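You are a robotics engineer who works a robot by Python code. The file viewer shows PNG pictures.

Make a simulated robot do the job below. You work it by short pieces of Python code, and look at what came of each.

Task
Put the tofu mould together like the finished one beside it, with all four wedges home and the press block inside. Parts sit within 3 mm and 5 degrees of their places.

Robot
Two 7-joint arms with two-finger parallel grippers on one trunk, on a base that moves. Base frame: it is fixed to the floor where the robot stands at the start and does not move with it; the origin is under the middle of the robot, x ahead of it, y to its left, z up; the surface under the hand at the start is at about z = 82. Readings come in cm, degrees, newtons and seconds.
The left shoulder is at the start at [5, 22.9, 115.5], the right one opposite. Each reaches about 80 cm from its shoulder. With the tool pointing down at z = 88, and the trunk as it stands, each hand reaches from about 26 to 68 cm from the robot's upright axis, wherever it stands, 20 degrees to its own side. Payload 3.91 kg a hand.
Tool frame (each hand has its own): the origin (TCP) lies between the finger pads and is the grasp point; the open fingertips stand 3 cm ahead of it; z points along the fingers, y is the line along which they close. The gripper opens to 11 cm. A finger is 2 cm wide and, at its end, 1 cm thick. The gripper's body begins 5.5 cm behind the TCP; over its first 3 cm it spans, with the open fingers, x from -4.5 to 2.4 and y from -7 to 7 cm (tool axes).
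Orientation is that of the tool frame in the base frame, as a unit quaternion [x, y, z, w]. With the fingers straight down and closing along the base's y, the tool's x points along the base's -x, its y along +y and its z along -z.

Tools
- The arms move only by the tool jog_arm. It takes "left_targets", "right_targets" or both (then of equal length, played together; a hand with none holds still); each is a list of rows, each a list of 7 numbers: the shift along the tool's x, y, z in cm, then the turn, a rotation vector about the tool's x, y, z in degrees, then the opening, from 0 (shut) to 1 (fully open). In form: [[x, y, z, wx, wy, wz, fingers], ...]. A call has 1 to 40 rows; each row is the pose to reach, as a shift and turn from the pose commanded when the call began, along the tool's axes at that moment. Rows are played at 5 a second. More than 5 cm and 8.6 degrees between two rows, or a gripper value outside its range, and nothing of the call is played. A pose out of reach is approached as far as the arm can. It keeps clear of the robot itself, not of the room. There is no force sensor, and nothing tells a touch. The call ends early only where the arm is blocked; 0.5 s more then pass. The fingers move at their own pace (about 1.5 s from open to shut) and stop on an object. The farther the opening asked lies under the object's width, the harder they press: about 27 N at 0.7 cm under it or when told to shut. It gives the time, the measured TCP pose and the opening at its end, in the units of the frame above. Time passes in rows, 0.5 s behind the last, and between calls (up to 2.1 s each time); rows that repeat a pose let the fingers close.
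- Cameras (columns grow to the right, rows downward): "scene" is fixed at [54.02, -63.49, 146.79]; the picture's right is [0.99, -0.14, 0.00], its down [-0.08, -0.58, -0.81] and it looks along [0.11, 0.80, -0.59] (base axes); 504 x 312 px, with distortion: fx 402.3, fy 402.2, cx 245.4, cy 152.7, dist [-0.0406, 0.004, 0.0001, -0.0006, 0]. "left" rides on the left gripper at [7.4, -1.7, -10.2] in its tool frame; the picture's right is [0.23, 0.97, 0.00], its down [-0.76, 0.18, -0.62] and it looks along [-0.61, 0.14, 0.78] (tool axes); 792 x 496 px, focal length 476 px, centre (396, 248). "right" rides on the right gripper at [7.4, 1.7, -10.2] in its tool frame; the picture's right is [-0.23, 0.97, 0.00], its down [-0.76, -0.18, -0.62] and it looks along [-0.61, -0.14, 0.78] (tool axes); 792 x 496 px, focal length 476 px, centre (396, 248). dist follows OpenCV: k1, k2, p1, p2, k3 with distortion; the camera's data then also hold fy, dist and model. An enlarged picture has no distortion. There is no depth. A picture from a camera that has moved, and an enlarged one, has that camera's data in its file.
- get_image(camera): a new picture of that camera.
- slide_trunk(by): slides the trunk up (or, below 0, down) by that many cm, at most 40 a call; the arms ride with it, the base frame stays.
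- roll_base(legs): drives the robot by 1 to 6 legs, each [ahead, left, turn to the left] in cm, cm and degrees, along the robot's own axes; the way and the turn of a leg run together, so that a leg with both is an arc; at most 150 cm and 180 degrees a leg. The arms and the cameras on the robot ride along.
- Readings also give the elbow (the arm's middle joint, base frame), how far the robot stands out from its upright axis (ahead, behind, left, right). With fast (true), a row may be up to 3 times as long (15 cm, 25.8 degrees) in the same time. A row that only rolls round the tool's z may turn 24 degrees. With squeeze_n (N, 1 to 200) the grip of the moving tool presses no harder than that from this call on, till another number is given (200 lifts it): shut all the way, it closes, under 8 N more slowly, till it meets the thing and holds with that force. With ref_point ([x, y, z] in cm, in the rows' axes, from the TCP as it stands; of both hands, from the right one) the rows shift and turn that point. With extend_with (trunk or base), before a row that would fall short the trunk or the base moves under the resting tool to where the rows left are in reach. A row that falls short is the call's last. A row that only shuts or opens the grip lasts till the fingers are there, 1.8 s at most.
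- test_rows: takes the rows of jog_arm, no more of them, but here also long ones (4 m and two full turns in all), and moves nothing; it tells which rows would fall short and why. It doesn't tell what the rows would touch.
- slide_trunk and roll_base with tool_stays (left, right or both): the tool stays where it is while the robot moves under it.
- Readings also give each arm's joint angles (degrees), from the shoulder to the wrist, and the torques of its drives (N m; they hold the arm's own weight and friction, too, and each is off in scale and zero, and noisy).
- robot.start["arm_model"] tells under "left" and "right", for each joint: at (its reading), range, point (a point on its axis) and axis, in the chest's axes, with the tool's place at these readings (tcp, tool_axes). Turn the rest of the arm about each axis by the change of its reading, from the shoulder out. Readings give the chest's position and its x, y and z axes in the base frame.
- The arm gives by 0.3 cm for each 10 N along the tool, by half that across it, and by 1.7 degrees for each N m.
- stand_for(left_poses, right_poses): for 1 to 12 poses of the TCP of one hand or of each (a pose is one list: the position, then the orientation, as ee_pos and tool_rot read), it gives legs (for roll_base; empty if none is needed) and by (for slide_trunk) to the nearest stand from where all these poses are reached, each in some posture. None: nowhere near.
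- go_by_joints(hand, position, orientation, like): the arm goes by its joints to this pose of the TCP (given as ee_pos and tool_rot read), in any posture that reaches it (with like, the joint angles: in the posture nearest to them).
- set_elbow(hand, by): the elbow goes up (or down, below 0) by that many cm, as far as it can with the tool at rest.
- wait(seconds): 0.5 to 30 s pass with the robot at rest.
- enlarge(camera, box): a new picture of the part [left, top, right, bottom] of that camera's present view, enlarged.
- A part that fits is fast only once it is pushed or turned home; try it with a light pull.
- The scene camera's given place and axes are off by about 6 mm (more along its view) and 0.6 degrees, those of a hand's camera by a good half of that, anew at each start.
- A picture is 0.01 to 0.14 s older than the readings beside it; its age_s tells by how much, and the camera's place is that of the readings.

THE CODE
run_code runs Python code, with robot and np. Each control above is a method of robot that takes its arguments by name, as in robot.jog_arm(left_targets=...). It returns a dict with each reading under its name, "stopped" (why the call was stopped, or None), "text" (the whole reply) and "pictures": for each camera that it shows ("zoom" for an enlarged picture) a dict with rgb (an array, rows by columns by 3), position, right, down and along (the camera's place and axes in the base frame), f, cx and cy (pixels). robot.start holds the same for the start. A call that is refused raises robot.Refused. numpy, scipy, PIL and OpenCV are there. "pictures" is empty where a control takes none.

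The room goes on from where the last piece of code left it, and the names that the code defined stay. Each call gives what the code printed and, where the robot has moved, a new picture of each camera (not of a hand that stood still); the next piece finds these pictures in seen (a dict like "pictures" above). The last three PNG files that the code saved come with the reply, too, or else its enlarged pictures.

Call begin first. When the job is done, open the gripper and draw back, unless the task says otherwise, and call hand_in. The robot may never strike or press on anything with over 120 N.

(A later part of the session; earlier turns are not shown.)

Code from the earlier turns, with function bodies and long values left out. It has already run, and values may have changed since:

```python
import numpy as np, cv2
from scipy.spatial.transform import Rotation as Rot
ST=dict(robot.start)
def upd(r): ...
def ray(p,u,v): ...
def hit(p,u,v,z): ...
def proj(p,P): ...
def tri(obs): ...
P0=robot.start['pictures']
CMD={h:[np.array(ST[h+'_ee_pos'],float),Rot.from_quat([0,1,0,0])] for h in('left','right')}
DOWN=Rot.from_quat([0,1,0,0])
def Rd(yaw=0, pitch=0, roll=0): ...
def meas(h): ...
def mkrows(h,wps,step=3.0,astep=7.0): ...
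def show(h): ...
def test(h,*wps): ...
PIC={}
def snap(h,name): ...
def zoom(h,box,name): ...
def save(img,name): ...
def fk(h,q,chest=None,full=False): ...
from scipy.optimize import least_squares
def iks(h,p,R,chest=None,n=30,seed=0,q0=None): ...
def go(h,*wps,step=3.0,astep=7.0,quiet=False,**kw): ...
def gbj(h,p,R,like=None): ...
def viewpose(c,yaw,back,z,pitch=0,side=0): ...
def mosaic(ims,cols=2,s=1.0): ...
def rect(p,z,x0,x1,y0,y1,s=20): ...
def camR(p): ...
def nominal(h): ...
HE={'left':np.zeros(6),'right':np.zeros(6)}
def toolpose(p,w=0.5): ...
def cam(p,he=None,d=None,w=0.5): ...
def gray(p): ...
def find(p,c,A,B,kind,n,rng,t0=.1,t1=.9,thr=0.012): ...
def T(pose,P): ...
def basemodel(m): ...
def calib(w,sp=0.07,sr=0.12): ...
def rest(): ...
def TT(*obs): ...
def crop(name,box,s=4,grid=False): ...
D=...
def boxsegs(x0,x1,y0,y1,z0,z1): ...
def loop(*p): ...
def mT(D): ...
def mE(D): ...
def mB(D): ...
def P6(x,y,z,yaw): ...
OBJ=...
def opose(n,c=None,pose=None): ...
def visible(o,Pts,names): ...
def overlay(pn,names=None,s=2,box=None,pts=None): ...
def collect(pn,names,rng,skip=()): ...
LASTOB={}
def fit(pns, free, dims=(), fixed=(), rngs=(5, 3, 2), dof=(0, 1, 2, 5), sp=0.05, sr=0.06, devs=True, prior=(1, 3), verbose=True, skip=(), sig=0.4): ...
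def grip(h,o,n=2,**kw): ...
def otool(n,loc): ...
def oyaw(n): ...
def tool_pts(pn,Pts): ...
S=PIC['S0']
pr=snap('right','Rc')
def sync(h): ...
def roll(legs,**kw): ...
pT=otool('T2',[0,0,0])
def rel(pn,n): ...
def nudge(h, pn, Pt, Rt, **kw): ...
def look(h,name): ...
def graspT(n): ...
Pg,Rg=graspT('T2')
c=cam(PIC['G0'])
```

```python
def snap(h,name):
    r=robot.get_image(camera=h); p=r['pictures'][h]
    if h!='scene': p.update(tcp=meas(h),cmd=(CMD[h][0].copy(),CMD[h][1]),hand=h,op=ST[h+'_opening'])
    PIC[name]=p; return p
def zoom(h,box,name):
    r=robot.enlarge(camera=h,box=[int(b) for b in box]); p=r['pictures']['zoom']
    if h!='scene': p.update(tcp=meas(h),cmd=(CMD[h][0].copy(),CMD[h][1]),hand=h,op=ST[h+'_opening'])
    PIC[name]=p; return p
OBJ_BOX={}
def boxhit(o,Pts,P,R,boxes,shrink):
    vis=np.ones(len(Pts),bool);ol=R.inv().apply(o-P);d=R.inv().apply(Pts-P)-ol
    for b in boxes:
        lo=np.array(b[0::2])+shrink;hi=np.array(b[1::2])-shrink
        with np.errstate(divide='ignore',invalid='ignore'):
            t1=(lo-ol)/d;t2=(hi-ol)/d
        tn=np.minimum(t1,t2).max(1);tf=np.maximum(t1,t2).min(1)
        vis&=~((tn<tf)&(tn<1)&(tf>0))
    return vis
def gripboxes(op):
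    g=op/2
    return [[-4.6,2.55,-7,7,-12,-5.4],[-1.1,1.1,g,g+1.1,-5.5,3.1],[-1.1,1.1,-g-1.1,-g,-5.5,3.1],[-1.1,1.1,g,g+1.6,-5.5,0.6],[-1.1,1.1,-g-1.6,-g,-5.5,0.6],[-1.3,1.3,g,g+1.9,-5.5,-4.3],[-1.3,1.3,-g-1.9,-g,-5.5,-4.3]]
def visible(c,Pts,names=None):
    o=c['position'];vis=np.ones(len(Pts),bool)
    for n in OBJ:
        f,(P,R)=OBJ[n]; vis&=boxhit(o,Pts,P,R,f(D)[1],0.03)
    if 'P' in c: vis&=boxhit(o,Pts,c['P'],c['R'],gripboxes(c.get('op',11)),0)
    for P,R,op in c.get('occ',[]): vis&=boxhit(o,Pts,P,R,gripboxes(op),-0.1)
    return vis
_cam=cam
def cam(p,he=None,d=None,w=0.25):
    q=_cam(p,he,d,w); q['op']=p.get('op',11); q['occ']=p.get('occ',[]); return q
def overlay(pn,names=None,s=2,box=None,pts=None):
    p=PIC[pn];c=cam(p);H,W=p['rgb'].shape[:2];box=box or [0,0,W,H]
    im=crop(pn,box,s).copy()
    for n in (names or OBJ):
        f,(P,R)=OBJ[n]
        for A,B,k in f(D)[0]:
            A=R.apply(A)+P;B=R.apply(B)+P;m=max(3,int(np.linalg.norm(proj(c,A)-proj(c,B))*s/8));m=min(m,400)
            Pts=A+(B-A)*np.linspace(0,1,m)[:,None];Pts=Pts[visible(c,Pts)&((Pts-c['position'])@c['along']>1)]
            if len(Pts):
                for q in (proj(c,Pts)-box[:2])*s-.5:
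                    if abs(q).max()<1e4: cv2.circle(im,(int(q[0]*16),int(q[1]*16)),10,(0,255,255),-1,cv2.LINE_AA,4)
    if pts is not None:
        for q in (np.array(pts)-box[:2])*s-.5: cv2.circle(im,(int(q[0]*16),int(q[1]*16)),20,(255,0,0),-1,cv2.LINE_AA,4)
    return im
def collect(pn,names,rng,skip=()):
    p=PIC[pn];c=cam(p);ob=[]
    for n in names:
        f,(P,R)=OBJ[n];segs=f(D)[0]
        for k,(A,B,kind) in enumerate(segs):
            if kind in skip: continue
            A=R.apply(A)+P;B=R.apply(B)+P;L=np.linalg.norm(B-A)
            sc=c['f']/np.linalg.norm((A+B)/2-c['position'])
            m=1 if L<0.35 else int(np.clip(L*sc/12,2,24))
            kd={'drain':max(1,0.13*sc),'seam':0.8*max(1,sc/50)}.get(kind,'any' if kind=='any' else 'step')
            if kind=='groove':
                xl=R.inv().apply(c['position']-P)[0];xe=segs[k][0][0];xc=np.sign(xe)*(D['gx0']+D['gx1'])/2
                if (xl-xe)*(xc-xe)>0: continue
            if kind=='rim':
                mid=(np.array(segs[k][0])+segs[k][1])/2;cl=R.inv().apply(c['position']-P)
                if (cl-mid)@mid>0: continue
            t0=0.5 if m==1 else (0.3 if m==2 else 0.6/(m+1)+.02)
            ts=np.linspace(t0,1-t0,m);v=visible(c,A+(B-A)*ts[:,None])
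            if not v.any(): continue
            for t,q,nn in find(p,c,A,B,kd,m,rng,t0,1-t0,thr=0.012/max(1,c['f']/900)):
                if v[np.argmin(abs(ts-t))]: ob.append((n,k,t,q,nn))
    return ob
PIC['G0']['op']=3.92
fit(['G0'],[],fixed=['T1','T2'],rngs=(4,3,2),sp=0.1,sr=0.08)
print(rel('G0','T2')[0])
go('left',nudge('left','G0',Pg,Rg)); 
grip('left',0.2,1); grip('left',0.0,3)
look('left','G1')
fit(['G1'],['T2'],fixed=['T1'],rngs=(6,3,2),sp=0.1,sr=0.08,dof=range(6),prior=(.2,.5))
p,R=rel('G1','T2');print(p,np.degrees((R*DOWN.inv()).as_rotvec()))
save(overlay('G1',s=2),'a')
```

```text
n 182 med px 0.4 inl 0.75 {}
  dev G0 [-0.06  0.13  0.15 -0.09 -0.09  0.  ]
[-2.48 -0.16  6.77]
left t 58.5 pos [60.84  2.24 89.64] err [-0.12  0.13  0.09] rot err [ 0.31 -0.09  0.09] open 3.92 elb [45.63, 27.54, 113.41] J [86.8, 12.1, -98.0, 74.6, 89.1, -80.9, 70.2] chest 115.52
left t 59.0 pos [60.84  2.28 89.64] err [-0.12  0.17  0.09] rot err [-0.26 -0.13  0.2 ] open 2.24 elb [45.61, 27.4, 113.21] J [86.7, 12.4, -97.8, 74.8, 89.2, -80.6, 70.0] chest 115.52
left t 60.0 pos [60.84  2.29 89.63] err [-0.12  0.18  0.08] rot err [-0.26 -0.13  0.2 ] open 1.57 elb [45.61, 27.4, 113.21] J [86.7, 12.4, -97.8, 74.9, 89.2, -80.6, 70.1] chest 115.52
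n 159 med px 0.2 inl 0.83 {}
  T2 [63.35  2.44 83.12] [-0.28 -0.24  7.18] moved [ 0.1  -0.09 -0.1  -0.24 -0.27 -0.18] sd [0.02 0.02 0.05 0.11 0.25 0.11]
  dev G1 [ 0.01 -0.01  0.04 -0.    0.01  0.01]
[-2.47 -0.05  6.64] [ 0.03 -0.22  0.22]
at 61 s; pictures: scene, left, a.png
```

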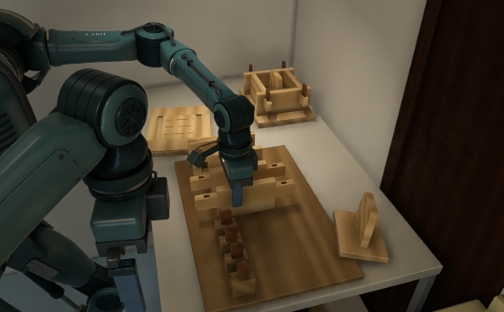

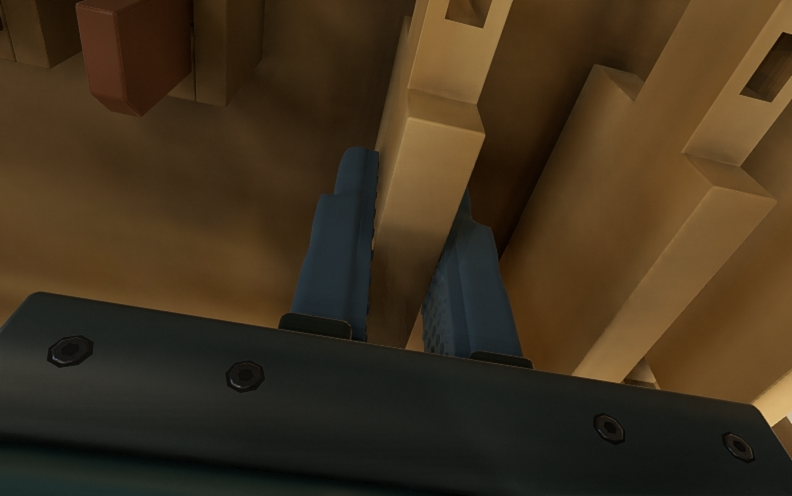

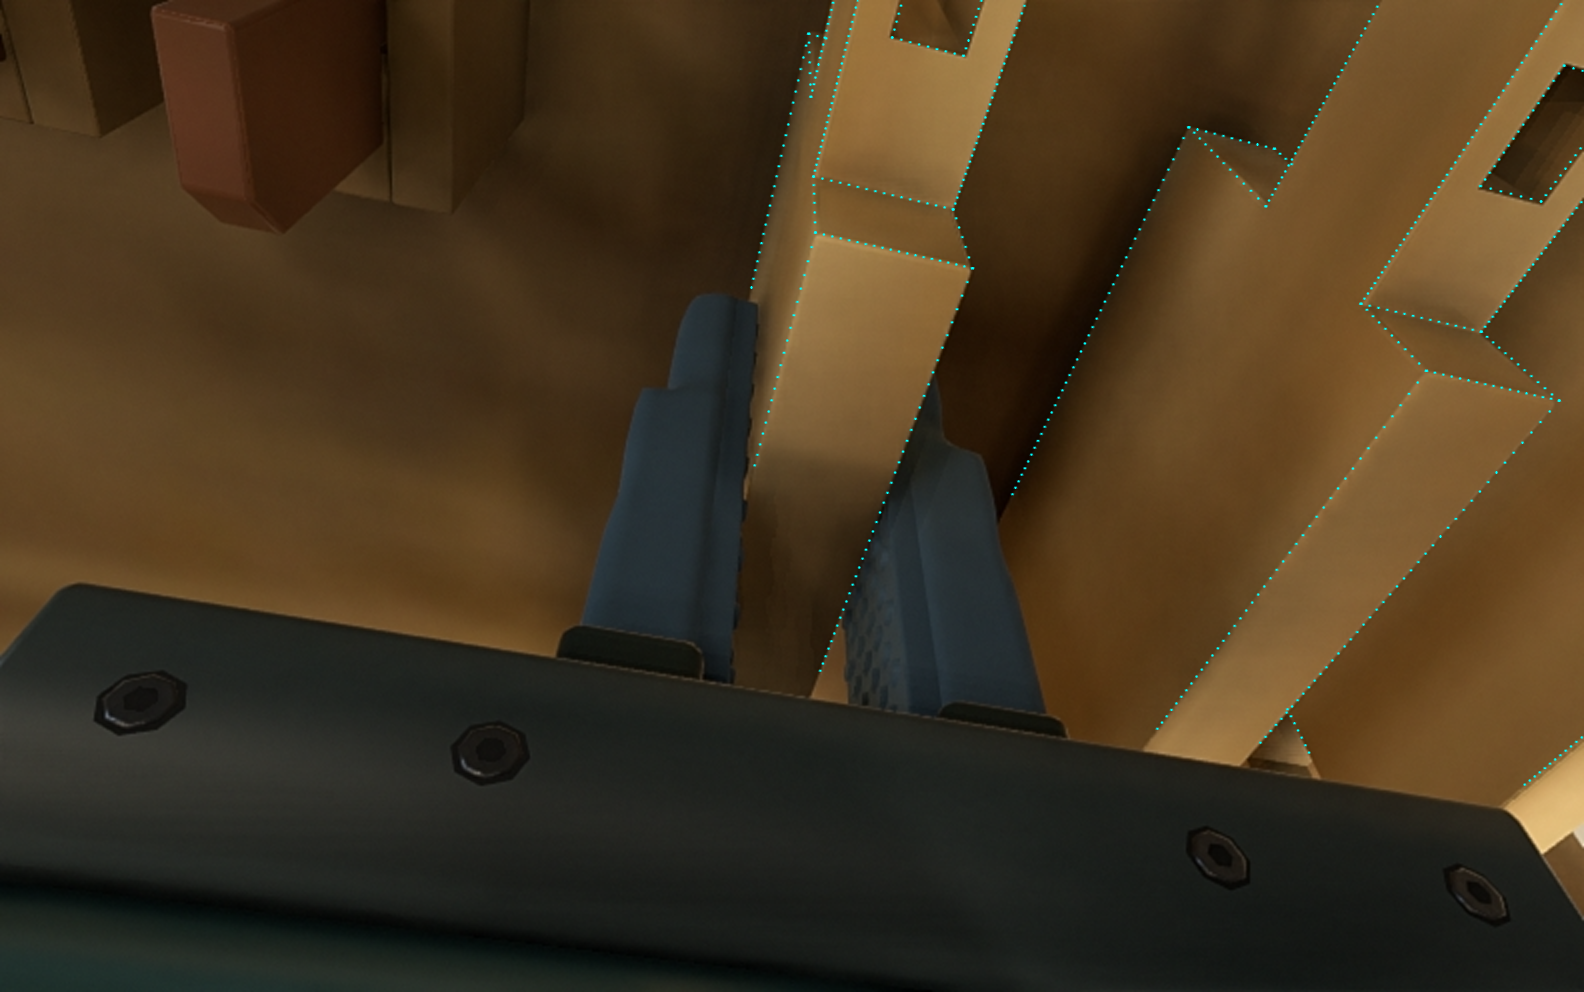

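```python
HELD={'T2':rel('G1','T2')}
def attach(pn,n):
    c=cam(PIC[pn]);p,R=HELD[n];OBJ[n][1]=(c['P']+c['R'].apply(p),c['R']*R)
def inB(loc,yaw):
    P,R=OBJ['B'][1];return P+R.apply(loc),R*Rot.from_euler('z',yaw,degrees=True)
def toolfor(n,P,R):
    p,Rr=HELD[n];Rt=R*Rr.inv();return P-Rt.apply(p),Rt
def toB(n):
    P,R=OBJ['B'][1];p,r=OBJ[n][1];return R.inv().apply(p-P),(R.inv()*r)
GX=(D['gx0']+D['gx1'])/2; print(GX)
p0=CMD['left'][0]
go('left',(p0+[0,0,2],None,None,0.7),(p0+[0,0,11],None,None,2.0))
Pt,Rt=toolfor('T2',*inB([GX,0,2.0],90)); print(Pt)
go('left',([Pt[0],Pt[1],100.6],Rt),step=2.5,astep=5)
go('left',(Pt,Rt),step=1.5)
look('left','H0'); attach('H0','T2')
fit(['H0'],['B'],rngs=(8,4,2),devs=False)
fit(['H0'],['T2'],rngs=(4,2),devs=False,dof=range(6),prior=(.1,.3))
p,R=rel('H0','T2');print(p,np.degrees((R*DOWN.inv()).as_rotvec()))
save(overlay('H0',s=2),'a')
```

```text
5.737458736159529
left t 62.6 pos [ 60.98   2.03 100.57] err [ 0.02 -0.08  0.02] rot err [-0.26 -0.13  0.09] open 1.57 elb [45.27, 27.96, 118.81] J [95.6, 12.8, -91.5, 75.5, 95.5, -90.8, 70.0] chest 115.97
[53.89 37.11 92.69]
left t 66.5 pos [ 53.88  37.11 100.7 ] err [-0.01  0.    0.1 ] rot err [-0.11 -0.03 -0.24] open 1.57 elb [27.41, 51.34, 117.41] J [95.8, 69.7, -90.7, 101.7, 93.2, -94.1, 120.4] chest 116.2
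left t 68.0 pos [53.97 37.07 92.66] err [ 0.08 -0.04 -0.03] rot err [0.06 0.13 0.41] open 1.57 elb [27.67, 51.41, 115.47] J [87.0, 69.4, -94.8, 101.1, 87.7, -82.7, 120.6] chest 116.38
n 117 med px 0.14 inl 0.87 {}
  B [48.3  39.76 83.86] [ 0.    0.   -1.69] moved [ 0.03  0.05 -0.18  0.    0.   -0.09] sd [0.01 0.01 0.01 0.06]
n 63 med px 0.17 inl 0.89 {}
  T2 [53.84 39.64 85.95] [-0.04  0.02 88.47] moved [-0.    0.01 -0.05 -0.05 -0.03 -0.01] sd [0.01 0.01 0.04 0.19 0.07 0.1 ]
[-2.47 -0.05  6.68] [ 0.05 -0.17  0.22]
at 69 s; pictures: scene, left, a.png
```

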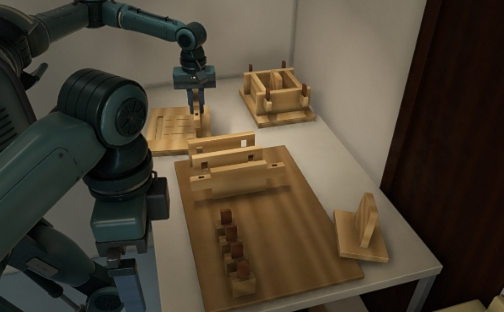

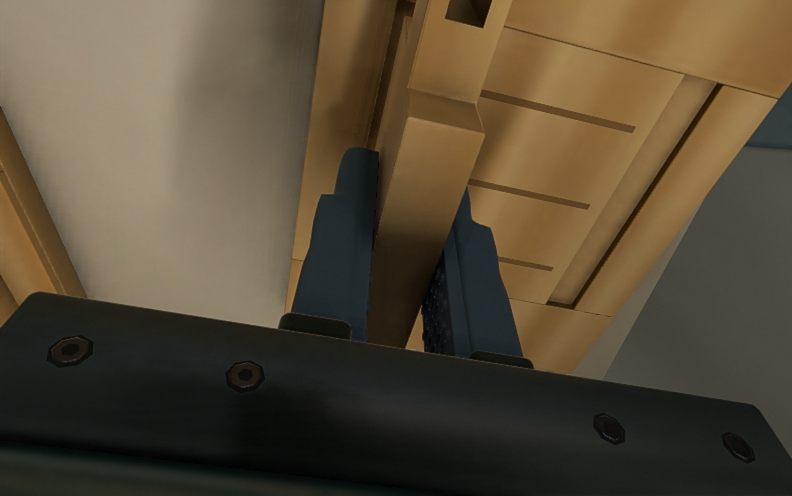

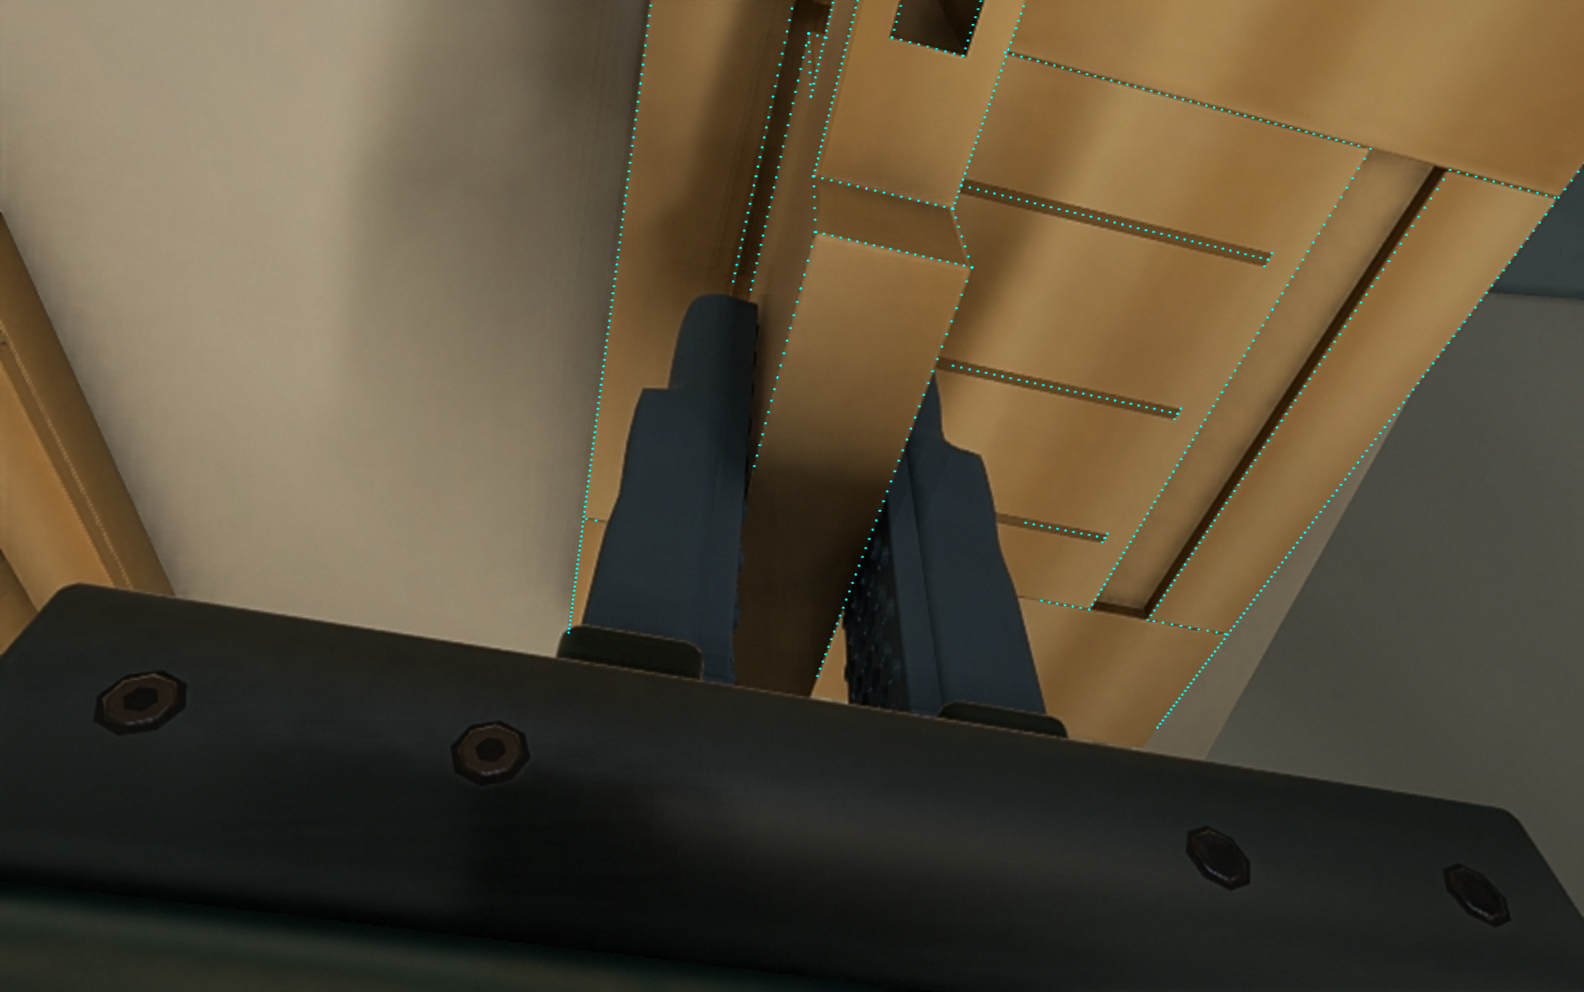

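```python
def fit(pns,free,dims=(),fixed=(),rngs=(5,3,2),dof=(0,1,2,5),sp=0.06,sr=0.06,devs=True,prior=(1,3),verbose=True,skip=(),sig=0.4,he=None,dprior=0.5):
    names=list(free)+list(fixed); dof=list(dof); tot={n:np.zeros(6) for n in free}
    for rng in rngs:
        obs={pn:collect(pn,names,rng,skip) for pn in pns};LASTOB.update(obs);G={}
        for pn in pns:
            for n in names:
                o=[a for a in obs[pn] if a[0]==n]
                if o: G[pn,n]=(np.array([a[1] for a in o]),np.array([a[2] for a in o])[:,None],np.array([a[3] for a in o]),np.array([a[4] for a in o]))
        nd=len(dims);nf=len(free)*len(dof)
        grp={pn:PIC[pn].get('grp',pn) for pn in pns if 'hand' in PIC[pn] and devs}; hp=list(dict.fromkeys(grp.values()))
        x0=np.r_[[D[k] for k in dims],np.zeros(nf),np.concatenate([PIC[pn].get('d',np.zeros(6)) for pn in hp]) if hp else [],HE.get(he,np.zeros(6)) if he else []]
        def unpack(x):
            DD=dict(D);DD.update(zip(dims,x[:nd]));po={n:OBJ[n][1] for n in names};dl={}
            for i,n in enumerate(free):
                d=np.zeros(6);d[dof]=x[nd+i*len(dof):nd+(i+1)*len(dof)];dl[n]=d;P,R=po[n];c0=R.apply([0,0,4.0 if n[0]!='B' else 0])
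                dR=Rot.from_rotvec(np.radians(d[3:]));po[n]=(P+d[:3]+c0-dR.apply(c0),dR*R)
            return DD,po,{pn:x[nd+nf+6*i:nd+nf+6*i+6] for i,pn in enumerate(hp)},dl
        def res(x,raw=False):
            DD,po,dv,dl=unpack(x);r=[];SG={}
            for n in names:
                s=OBJ[n][0](DD)[0];P,R=po[n];SG[n]=(R.apply(np.array([a[0] for a in s],float))+P,R.apply(np.array([a[1] for a in s],float))+P)
            for pn in pns:
                c=cam(PIC[pn],d=dv.get(grp.get(pn)),he=x[-6:] if he==PIC[pn].get('hand','scene') else None)
                for n in names:
                    if (pn,n) in G:
                        k,t,q,nn=G[pn,n];A,B=SG[n];r.append(((proj(c,A[k]*(1-t)+B[k]*t)-q)*nn).sum(1)/(sig*max(1,c['f']/1000)))
            r=np.concatenate(r)
            if raw: return r
            r=np.sign(r)*np.sqrt(np.log1p(r*r/1.5)*1.5)*0.6
            return np.r_[r,(x[:nd]-x0[:nd])/dprior,np.concatenate([(dl[n]+tot[n])/np.repeat(prior,3) for n in free]) if free else [],np.concatenate([dv[pn]/np.repeat([sp,sr],3) for pn in hp]) if hp else [],x[-6:]/np.repeat([.3,.35] if he!='scene' else [.7,.6],3) if he else []]
        s=least_squares(res,x0,max_nfev=25);DD,po,dv,dl=unpack(s.x);rr=res(s.x,True)
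        D.update(DD)
        if he: HE[he]=s.x[-6:].copy()
        for n in free: OBJ[n][1]=po[n];tot[n]+=dl[n]
        for pn in grp: PIC[pn]['d']=dv[grp[pn]]
    if verbose:
        sd=np.sqrt(np.diag(np.linalg.inv(s.jac.T@s.jac)))
        print('n',len(rr),'med px',round(np.median(abs(rr))*sig,2),'inl',round(np.mean(abs(rr)<2),2),{k:round(float(D[k]),3) for k in dims})
        for i,n in enumerate(free): print(' ',n,OBJ[n][1][0],OBJ[n][1][1].as_euler('xyz',degrees=True),'moved',tot[n],'sd',sd[nd+i*len(dof):nd+(i+1)*len(dof)])
        for pn in hp: print('  dev',pn,PIC[pn]['d'])
        if he: print('  HE',HE[he],'sd',sd[-6:])
k=5.775/GX
for n in 'bx by gx0 gx1 gy dl ds'.split(): D[n]*=k
GX=(D['gx0']+D['gx1'])/2
OBJ['B'][1]=P6(48.27,39.72,83.85,-1.62)
keep=OBJ['T2'][1]
fit(['B%d'%i for i in range(8)]+['H0'],['B'],rngs=(4,2))
print({n:round(D[n],3) for n in 'bx by gx0 gx1 gy dl ds'.split()})
def rep(n,tgt):
    p,R=toB(n); print(n,'in base',p,'err',p-tgt[:3],'rot',np.degrees((R*Rot.from_euler('z',-tgt[3],degrees=True)).as_rotvec()))
def locate(pn,n=None,fixed=('B',),rngs=(6,3,2),v=False):
    if n: attach(pn,n)
    fit([pn],[],fixed=fixed,rngs=rngs,sp=0.12,sr=0.12,verbose=v)
    if n: attach(pn,n)
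locate('H0','T2',v=True); rep('T2',[GX,0,2,90])
go('left',nudge('left','H0',*toolfor('T2',*inB([GX,0,0.5],90))),step=0.7)
look('left','H1'); locate('H1','T2',v=True); rep('T2',[GX,0,.5,90])
```

```text
n 1087 med px 0.11 inl 0.97 {}
  B [48.28 39.75 83.83] [ 0.   0.  -1.6] moved [ 0.01  0.03 -0.02  0.    0.    0.02] sd [0.02 0.02 0.02 0.03]
  dev B0 [-0.18  0.04  0.   -0.02  0.04  0.03]
  dev B1 [-0.06  0.05 -0.03  0.03  0.02 -0.01]
  dev B2 [ 0.1  -0.06  0.03 -0.01 -0.04 -0.02]
  dev B3 [ 0.09 -0.01  0.05  0.01 -0.04 -0.05]
  dev B4 [ 0.02  0.01 -0.02  0.01 -0.02  0.01]
  dev B5 [ 0.04 -0.12 -0.02 -0.03 -0.02 -0.01]
  dev B6 [-0.07  0.09 -0.09  0.02  0.05 -0.02]
  dev B7 [ 0.02  0.08 -0.    0.02  0.01  0.01]
  dev H0 [ 0.04 -0.07  0.09 -0.01  0.02  0.05]
{'bx': np.float64(9.134), 'by': np.float64(11.923), 'gx0': np.float64(4.891), 'gx1': np.float64(6.659), 'gy': np.float64(6.528), 'dl': np.float64(4.181), 'ds': np.float64(3.988)}
n 117 med px 0.13 inl 0.87 {}
  dev H0 [ 0.05 -0.07  0.08 -0.04  0.07  0.08]
T2 in base [ 5.6  -0.03  2.25] err [-0.18 -0.03  0.25] rot [-0.    0.06  0.16]
left t 69.7 pos [54.17 37.17 90.97] err [0.11 0.03 0.03] rot err [-0.03  0.11 -0.08] open 1.57 elb [27.83, 51.18, 115.15] J [85.0, 68.7, -95.3, 100.0, 86.7, -80.4, 119.9] chest 116.38
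n 118 med px 0.16 inl 0.92 {}
  dev H1 [-0.01 -0.18 -0.02 -0.02  0.08  0.05]
T2 in base [ 5.8  -0.    0.51] err [ 0.02 -0.    0.01] rot [-0.1   0.05 -0.3 ]
at 70 s; pictures: scene, left
```

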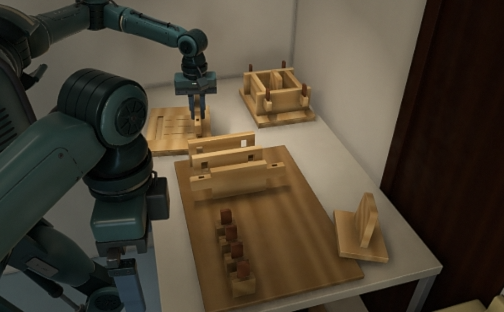

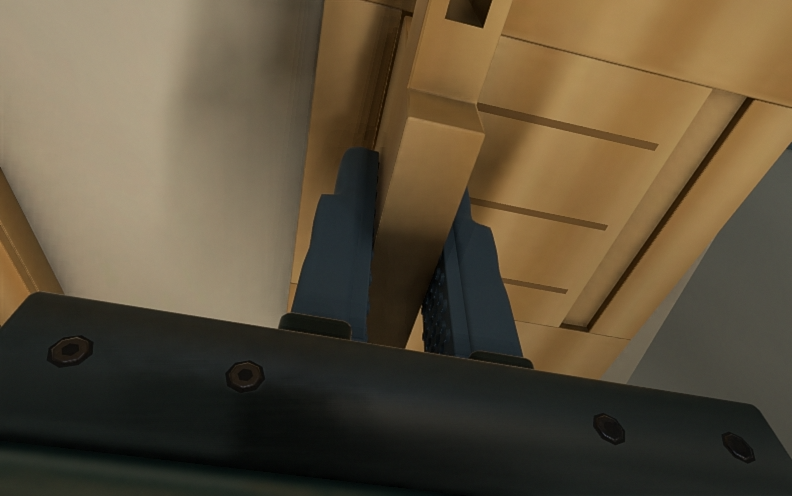

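```python
def step_to(pn,n,tgt,gain=1.0,rg=0.5,step=0.4):
    Pt,Rt=toolfor(n,*inB(tgt[:3],tgt[3])); c=cam(PIC[pn]); pc,Rc=PIC[pn]['cmd']
    dR=Rot.from_rotvec((Rt*c['R'].inv()).as_rotvec()*rg)
    Rt2=dR*c['R']; Pt=inB(tgt[:3],tgt[3])[0]-Rt2.apply(HELD[n][0])
    go('left',(pc+(Pt-c['P']),dR*Rc),step=step,quiet=True)
step_to('H1','T2',[GX,0,.15,90])
look('left','H2'); locate('H2','T2',v=True); rep('T2',[GX,0,.15,90])
zoom('left',[330,0,530,170],'H2z'); PIC['H2z']['d']=PIC['H2']['d']
save(overlay('H2z',s=2),'a')
zoom('scene',[160,85,244,147],'S2'); save(crop('S2',[0,0,504,312],2),'b')
```

```text
n 117 med px 0.17 inl 0.89 {}
  dev H2 [ 0.02 -0.15  0.08 -0.04  0.09 -0.07]
T2 in base [5.7  0.02 0.17] err [-0.07  0.02  0.02] rot [-0.12  0.09 -0.22]
at 71 s; pictures: scene, left, a.png, b.png
```

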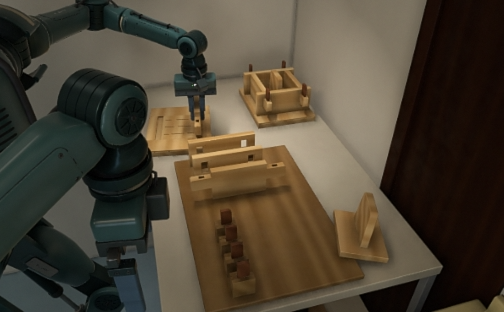

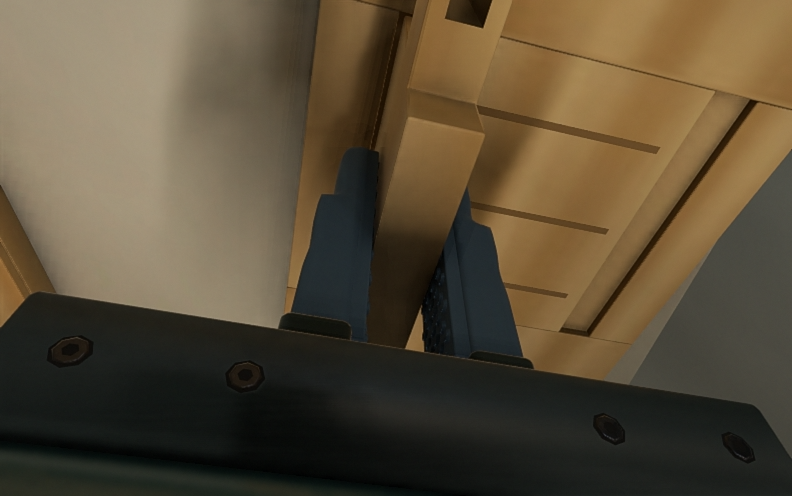

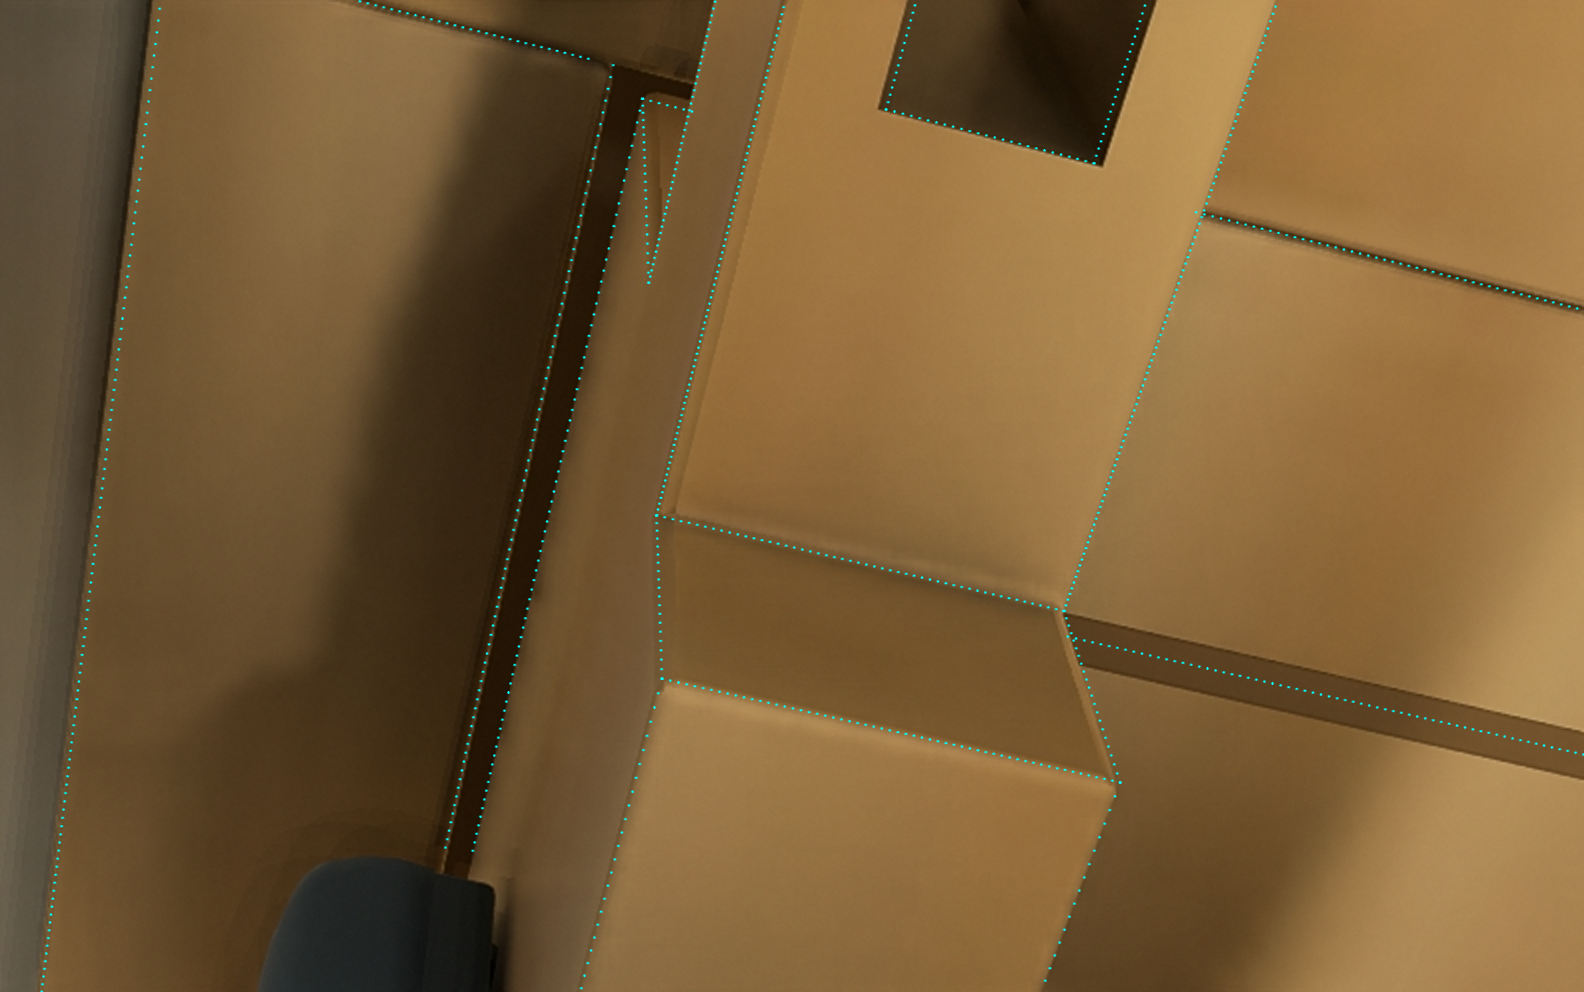

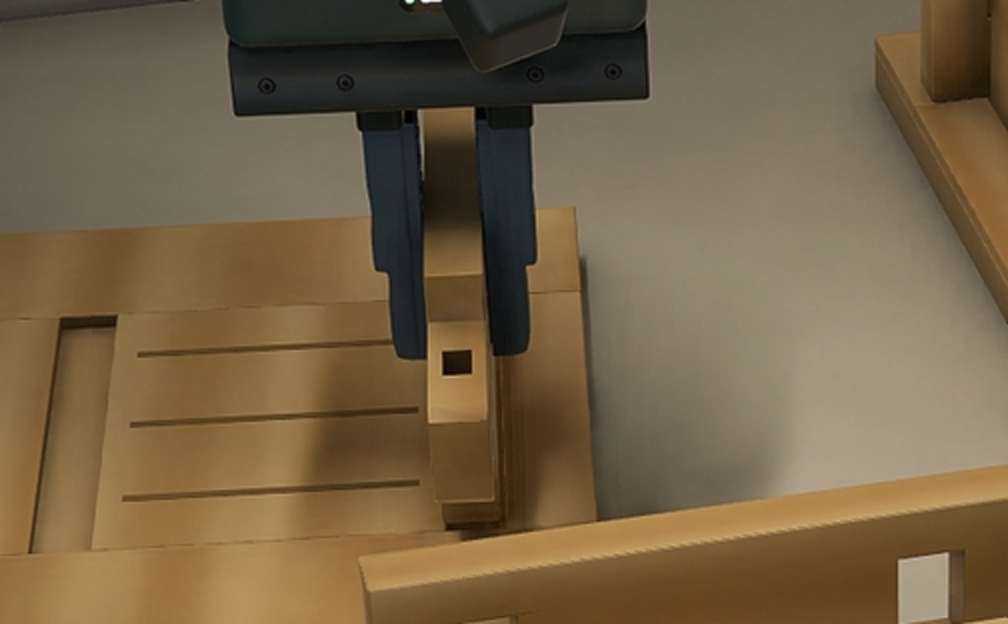

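```python
step_to('H2','T2',[GX,0,.1,90])
look('left','H3'); locate('H3','T2'); rep('T2',[GX,0,.1,90])
p,R=toB('T2')
if abs(p[0]-GX)<0.05 and abs(p[1])<0.06:
    go('left',(CMD['left'][0]+[0,0,-0.4],),step=0.2,quiet=True)
    look('left','H4'); locate('H4','T2'); rep('T2',[GX,0,-.3,90])
```

```text
T2 in base [ 5.77 -0.01  0.13] err [-0.01 -0.01  0.03] rot [-0.03 -0.01  0.15]
T2 in base [ 5.77 -0.03 -0.21] err [-0.   -0.03  0.09] rot [-0.12  0.06  0.21]
at 73 s; pictures: scene, left
```

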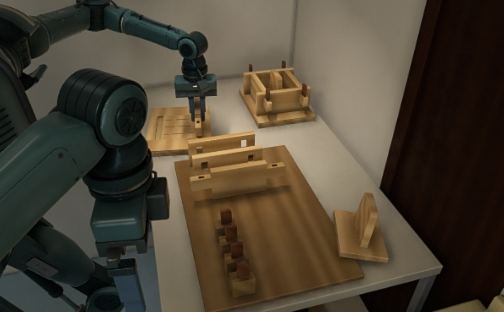

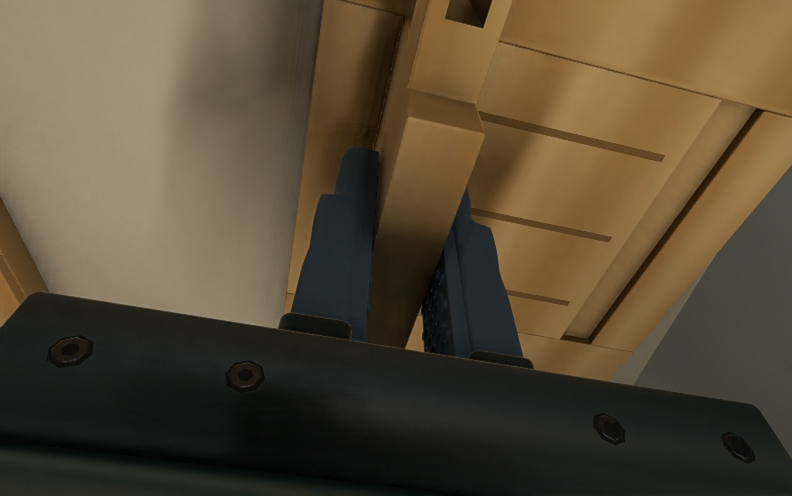

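```python
go('left',(CMD['left'][0]+[0,0,-0.3],),step=0.2,quiet=True)
look('left','H5'); locate('H5','T2'); rep('T2',[GX,0,-.6,90]); print(ST['left_joint torques'])
go('left',(CMD['left'][0]+[0,0,-0.2],),step=0.2,quiet=True)
look('left','H6'); locate('H6','T2'); rep('T2',[GX,0,-.6,90]); print(ST['left_joint torques'])
```

```text
T2 in base [ 5.81 -0.   -0.48] err [ 0.03 -0.    0.12] rot [ 0.14 -0.02  0.2 ]
[10.9, 0.96, 5.82, 0.96, 0.06, 0.14, -0.01]
T2 in base [ 5.81 -0.   -0.49] err [ 0.03 -0.    0.11] rot [ 0.15 -0.02  0.21]
[9.5, 0.2, 4.81, 0.75, 0.06, 0.35, 0.0]
at 76 s; pictures: scene, left
```

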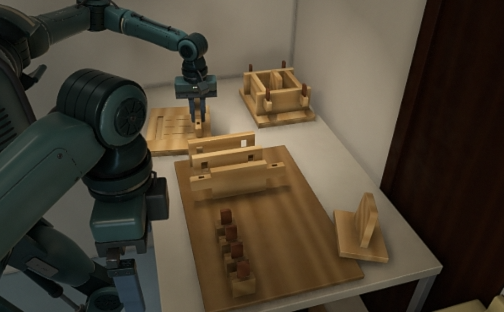

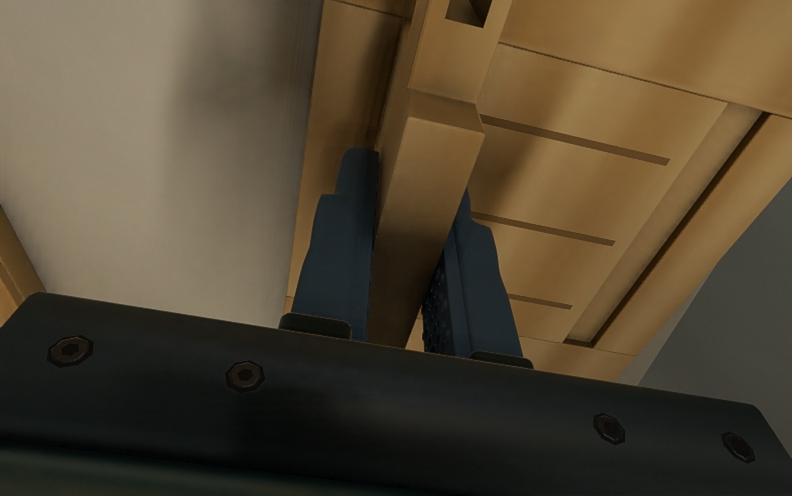

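```python
go('left',(CMD['left'][0]+[0,0,0.15],),quiet=True)
grip('left',0.18,1);grip('left',0.4,2)
p0=CMD['left'][0]
go('left',(p0+[0,0,6],None,None,1.5),(p0+[-5,-7,10],None,0.9,2.5))
look('left','C0')
fit(['C0'],['T2'],fixed=['B'],rngs=(6,3,2),sp=0.12,sr=0.12,dof=range(6),prior=(.3,1)); rep('T2',[GX,0,-.55,90])
save(overlay('C0',s=2),'a')
```

```text
left t 76.7 pos [54.11 37.08 89.82] err [ 0.01 -0.02  0.07] rot err [0.19 0.18 0.15] open 1.97 elb [28.03, 51.12, 114.82] J [83.5, 68.2, -95.6, 99.7, 85.7, -79.0, 120.7] chest 116.39
left t 77.7 pos [54.1  37.08 89.84] err [-0.   -0.02  0.09] rot err [0.19 0.18 0.15] open 4.34 elb [28.01, 51.05, 114.37] J [83.5, 68.3, -95.6, 99.7, 85.7, -79.0, 120.7] chest 116.39
left t 79.8 pos [49.1  30.27 99.95] err [-0.    0.17  0.2 ] rot err [ 0.1  -0.23  0.15] open 9.87 elb [27.47, 51.28, 117.03] J [91.8, 69.4, -88.0, 117.6, 92.1, -92.8, 137.0] chest 116.84
n 225 med px 0.17 inl 0.94 {}
  T2 [54.08 39.66 83.06] [ 0.38  0.26 88.72] moved [ 0.02  0.11 -0.29 -0.4   0.41  0.1 ] sd [0.02 0.08 0.12 0.62 0.24 0.11]
  dev C0 [ 0.01 -0.09  0.01  0.   -0.04 -0.01]
T2 in base [ 5.8   0.08 -0.78] err [ 0.02  0.08 -0.23] rot [-0.26  0.38  0.32]
at 80 s; pictures: scene, left, a.png
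```

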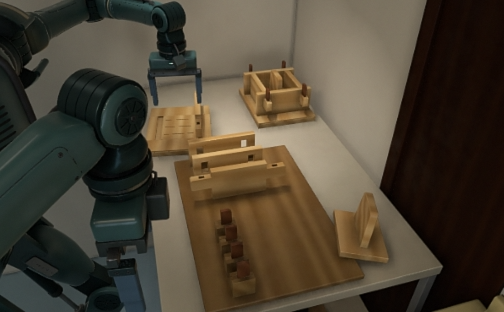

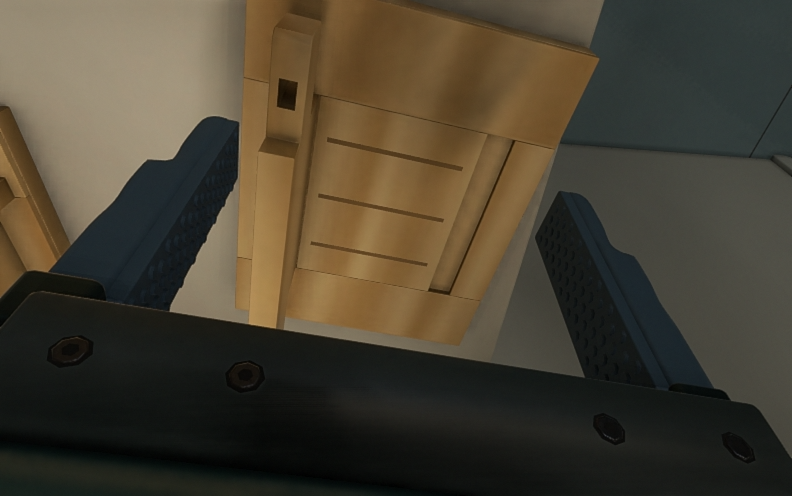

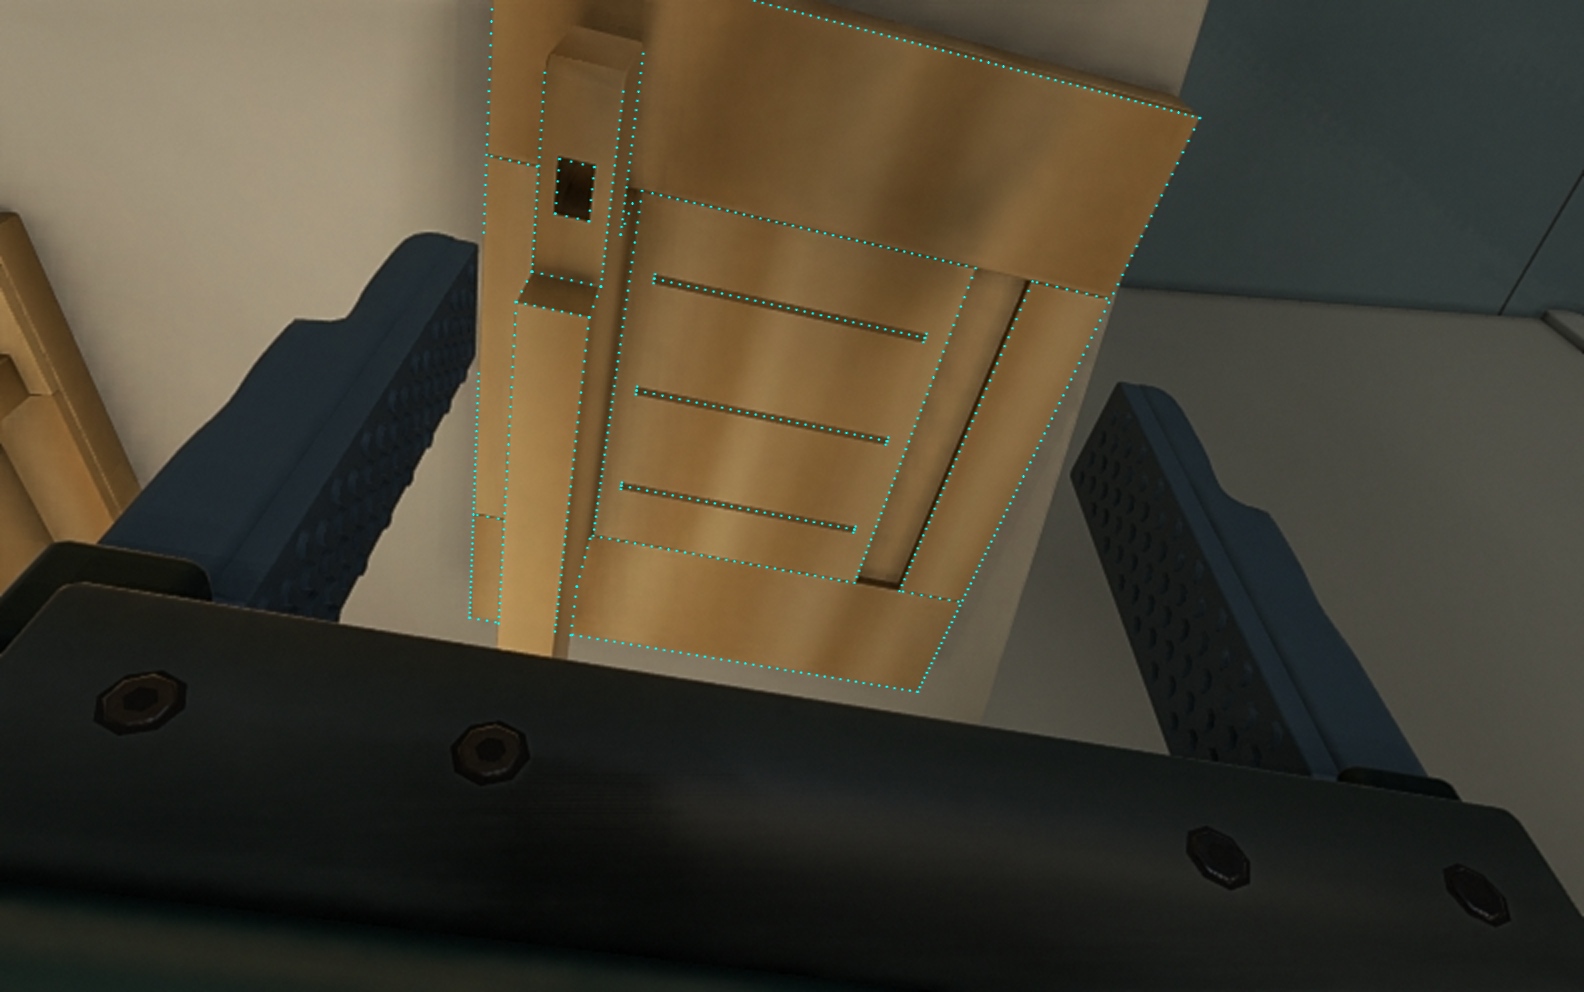

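```python
OBJ['T2'][1]=inB([5.8,0.02,-0.58],90.25)
Pg,Rg=graspT('T1')
go('left',(Pg+[0,0,10],Rg,0.36))
look('left','G2'); fit(['G2'],[],fixed=['T1','E2','E1'],rngs=(6,3,2),sp=0.1,sr=0.08)
pc,Rc=nudge('left','G2',Pg,Rg)
go('left',(pc+[0,0,4],Rc,None,2.5),(pc,Rc,None,1.3))
look('left','G3'); fit(['G3'],[],fixed=['T1','E2'],rngs=(6,3,2),sp=0.1,sr=0.08)
p,R=rel('G3','T1');print(p,np.degrees((R*DOWN.inv()).as_rotvec()))
```

```text
left t 83.2 pos [60.1   8.74 99.8 ] err [0.04 0.09 0.06] rot err [ 0.24 -0.21 -0.06] open 3.94 elb [43.87, 33.8, 117.43] J [90.9, 24.6, -87.9, 86.0, 90.4, -92.5, 68.6] chest 116.95
n 231 med px 0.14 inl 0.96 {}
  dev G2 [-0.07 -0.03 -0.01 -0.09 -0.01 -0.05]
left t 85.4 pos [60.15  8.62 89.66] err [ 0.07  0.02 -0.  ] rot err [ 0.06  0.05 -0.03] open 3.94 elb [43.99, 33.35, 112.51] J [81.3, 23.5, -92.9, 83.2, 82.9, -83.1, 67.7] chest 117.15
n 153 med px 0.32 inl 0.8 {}
  dev G3 [-0.07  0.07  0.09 -0.03  0.04 -0.01]
[-2.42  0.04  6.52] [ 0.08 -0.23 -0.12]
at 86 s; pictures: scene, left
```

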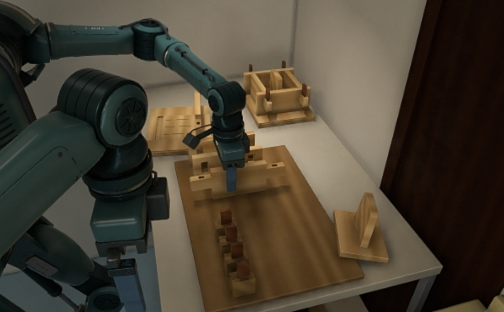

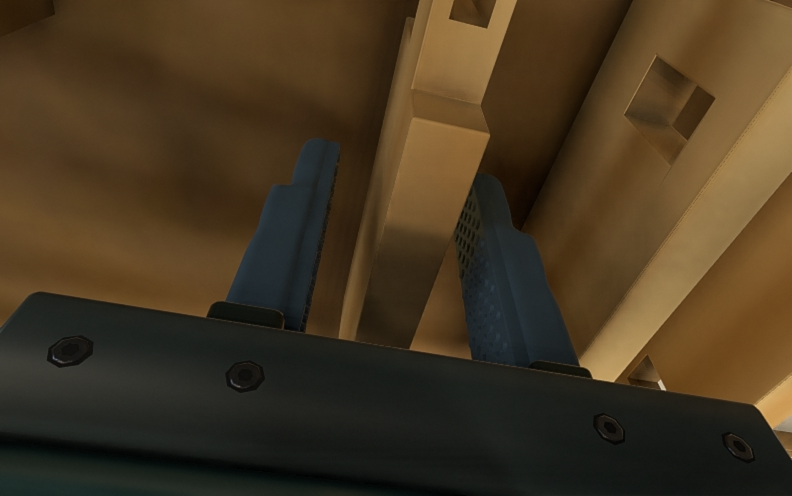

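```python
grip('left',0.2,1); grip('left',0.0,3)
look('left','G4')
fit(['G4'],['T1'],fixed=['E2'],rngs=(6,3,2),sp=0.1,sr=0.08,dof=range(6),prior=(.2,.4))
HELD={'T1':rel('G4','T1')}; p,R=HELD['T1'];print(p,np.degrees((R*DOWN.inv()).as_rotvec()))
assert 1.3<ST['left_opening']<1.8
p0=CMD['left'][0]
go('left',(p0+[0,0,2],None,None,0.7),(p0+[0,0,11],None,None,2.0))
Pt,Rt=toolfor('T1',*inB([-GX,0,2.0],90)); print(Pt)
go('left',([Pt[0],Pt[1],100.6],Rt),step=2.5,astep=5)
go('left',(Pt,Rt),step=1.5)
look('left','H7'); locate('H7','T1',v=True)
fit(['H7'],['T1'],rngs=(4,2),devs=False,dof=range(6),prior=(.1,.3))
p,R=rel('H7','T1');print(p,np.degrees((R*DOWN.inv()).as_rotvec()))
rep('T1',[-GX,0,2,90])
save(overlay('H7',s=2),'a')
```

```text
left t 86.7 pos [60.13  8.59 89.69] err [ 0.05 -0.01  0.03] rot err [ 0.06  0.05 -0.03] open 2.24 elb [43.99, 33.35, 112.51] J [81.3, 23.5, -92.8, 83.3, 82.9, -83.1, 67.7] chest 117.15
left t 87.7 pos [60.13  8.59 89.67] err [ 0.05 -0.01  0.01] rot err [ 0.06  0.05 -0.03] open 1.59 elb [43.99, 33.35, 112.51] J [81.3, 23.5, -92.9, 83.3, 82.8, -83.0, 67.8] chest 117.15
n 115 med px 0.15 inl 0.78 {}
  T1 [62.51  8.9  83.12] [-0.12 -0.25  7.33] moved [ 0.05 -0.06 -0.07 -0.08 -0.27 -0.07] sd [0.02 0.03 0.06 0.13 0.25 0.18]
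  dev G4 [-0.07  0.08  0.06  0.03  0.02  0.01]
[-2.47 -0.05  6.56] [ 0.25 -0.43 -0.02]
left t 90.2 pos [ 60.05   8.62 100.74] err [-0.03  0.02  0.08] rot err [ 0.06  0.05 -0.03] open 1.59 elb [43.85, 33.68, 118.38] J [92.5, 24.1, -88.3, 85.1, 92.2, -93.1, 68.4] chest 116.88
[42.42 37.49 92.41]
left t 94.0 pos [ 42.37  37.62 100.81] err [-0.05  0.13  0.21] rot err [-0.14 -0.01  0.  ] open 1.59 elb [17.42, 54.02, 116.92] J [88.9, 89.3, -82.8, 125.5, 94.2, -94.8, 124.8] chest 116.88
left t 95.7 pos [42.36 37.7  92.41] err [-0.06  0.21 -0.  ] rot err [-0.05  0.07 -0.08] open 1.59 elb [17.63, 53.96, 116.33] J [78.6, 88.5, -89.6, 124.7, 84.1, -81.1, 124.9] chest 116.88
n 92 med px 0.06 inl 0.9 {}
  dev H7 [ 0.07 -0.07  0.09  0.1   0.02  0.01]
n 60 med px 0.37 inl 0.67 {}
  T1 [42.49 40.04 85.8 ] [ 0.12 -0.07 88.29] moved [ 0.01  0.05 -0.12  0.08  0.03 -0.12] sd [0.01 0.02 0.05 0.21 0.09 0.1 ]
[-2.53 -0.05  6.68] [ 0.22 -0.51  0.1 ]
T1 in base [-5.8   0.13  1.97] err [-0.03  0.13 -0.03] rot [ 0.07  0.12 -0.11]
at 96 s; pictures: scene, left, a.png
```

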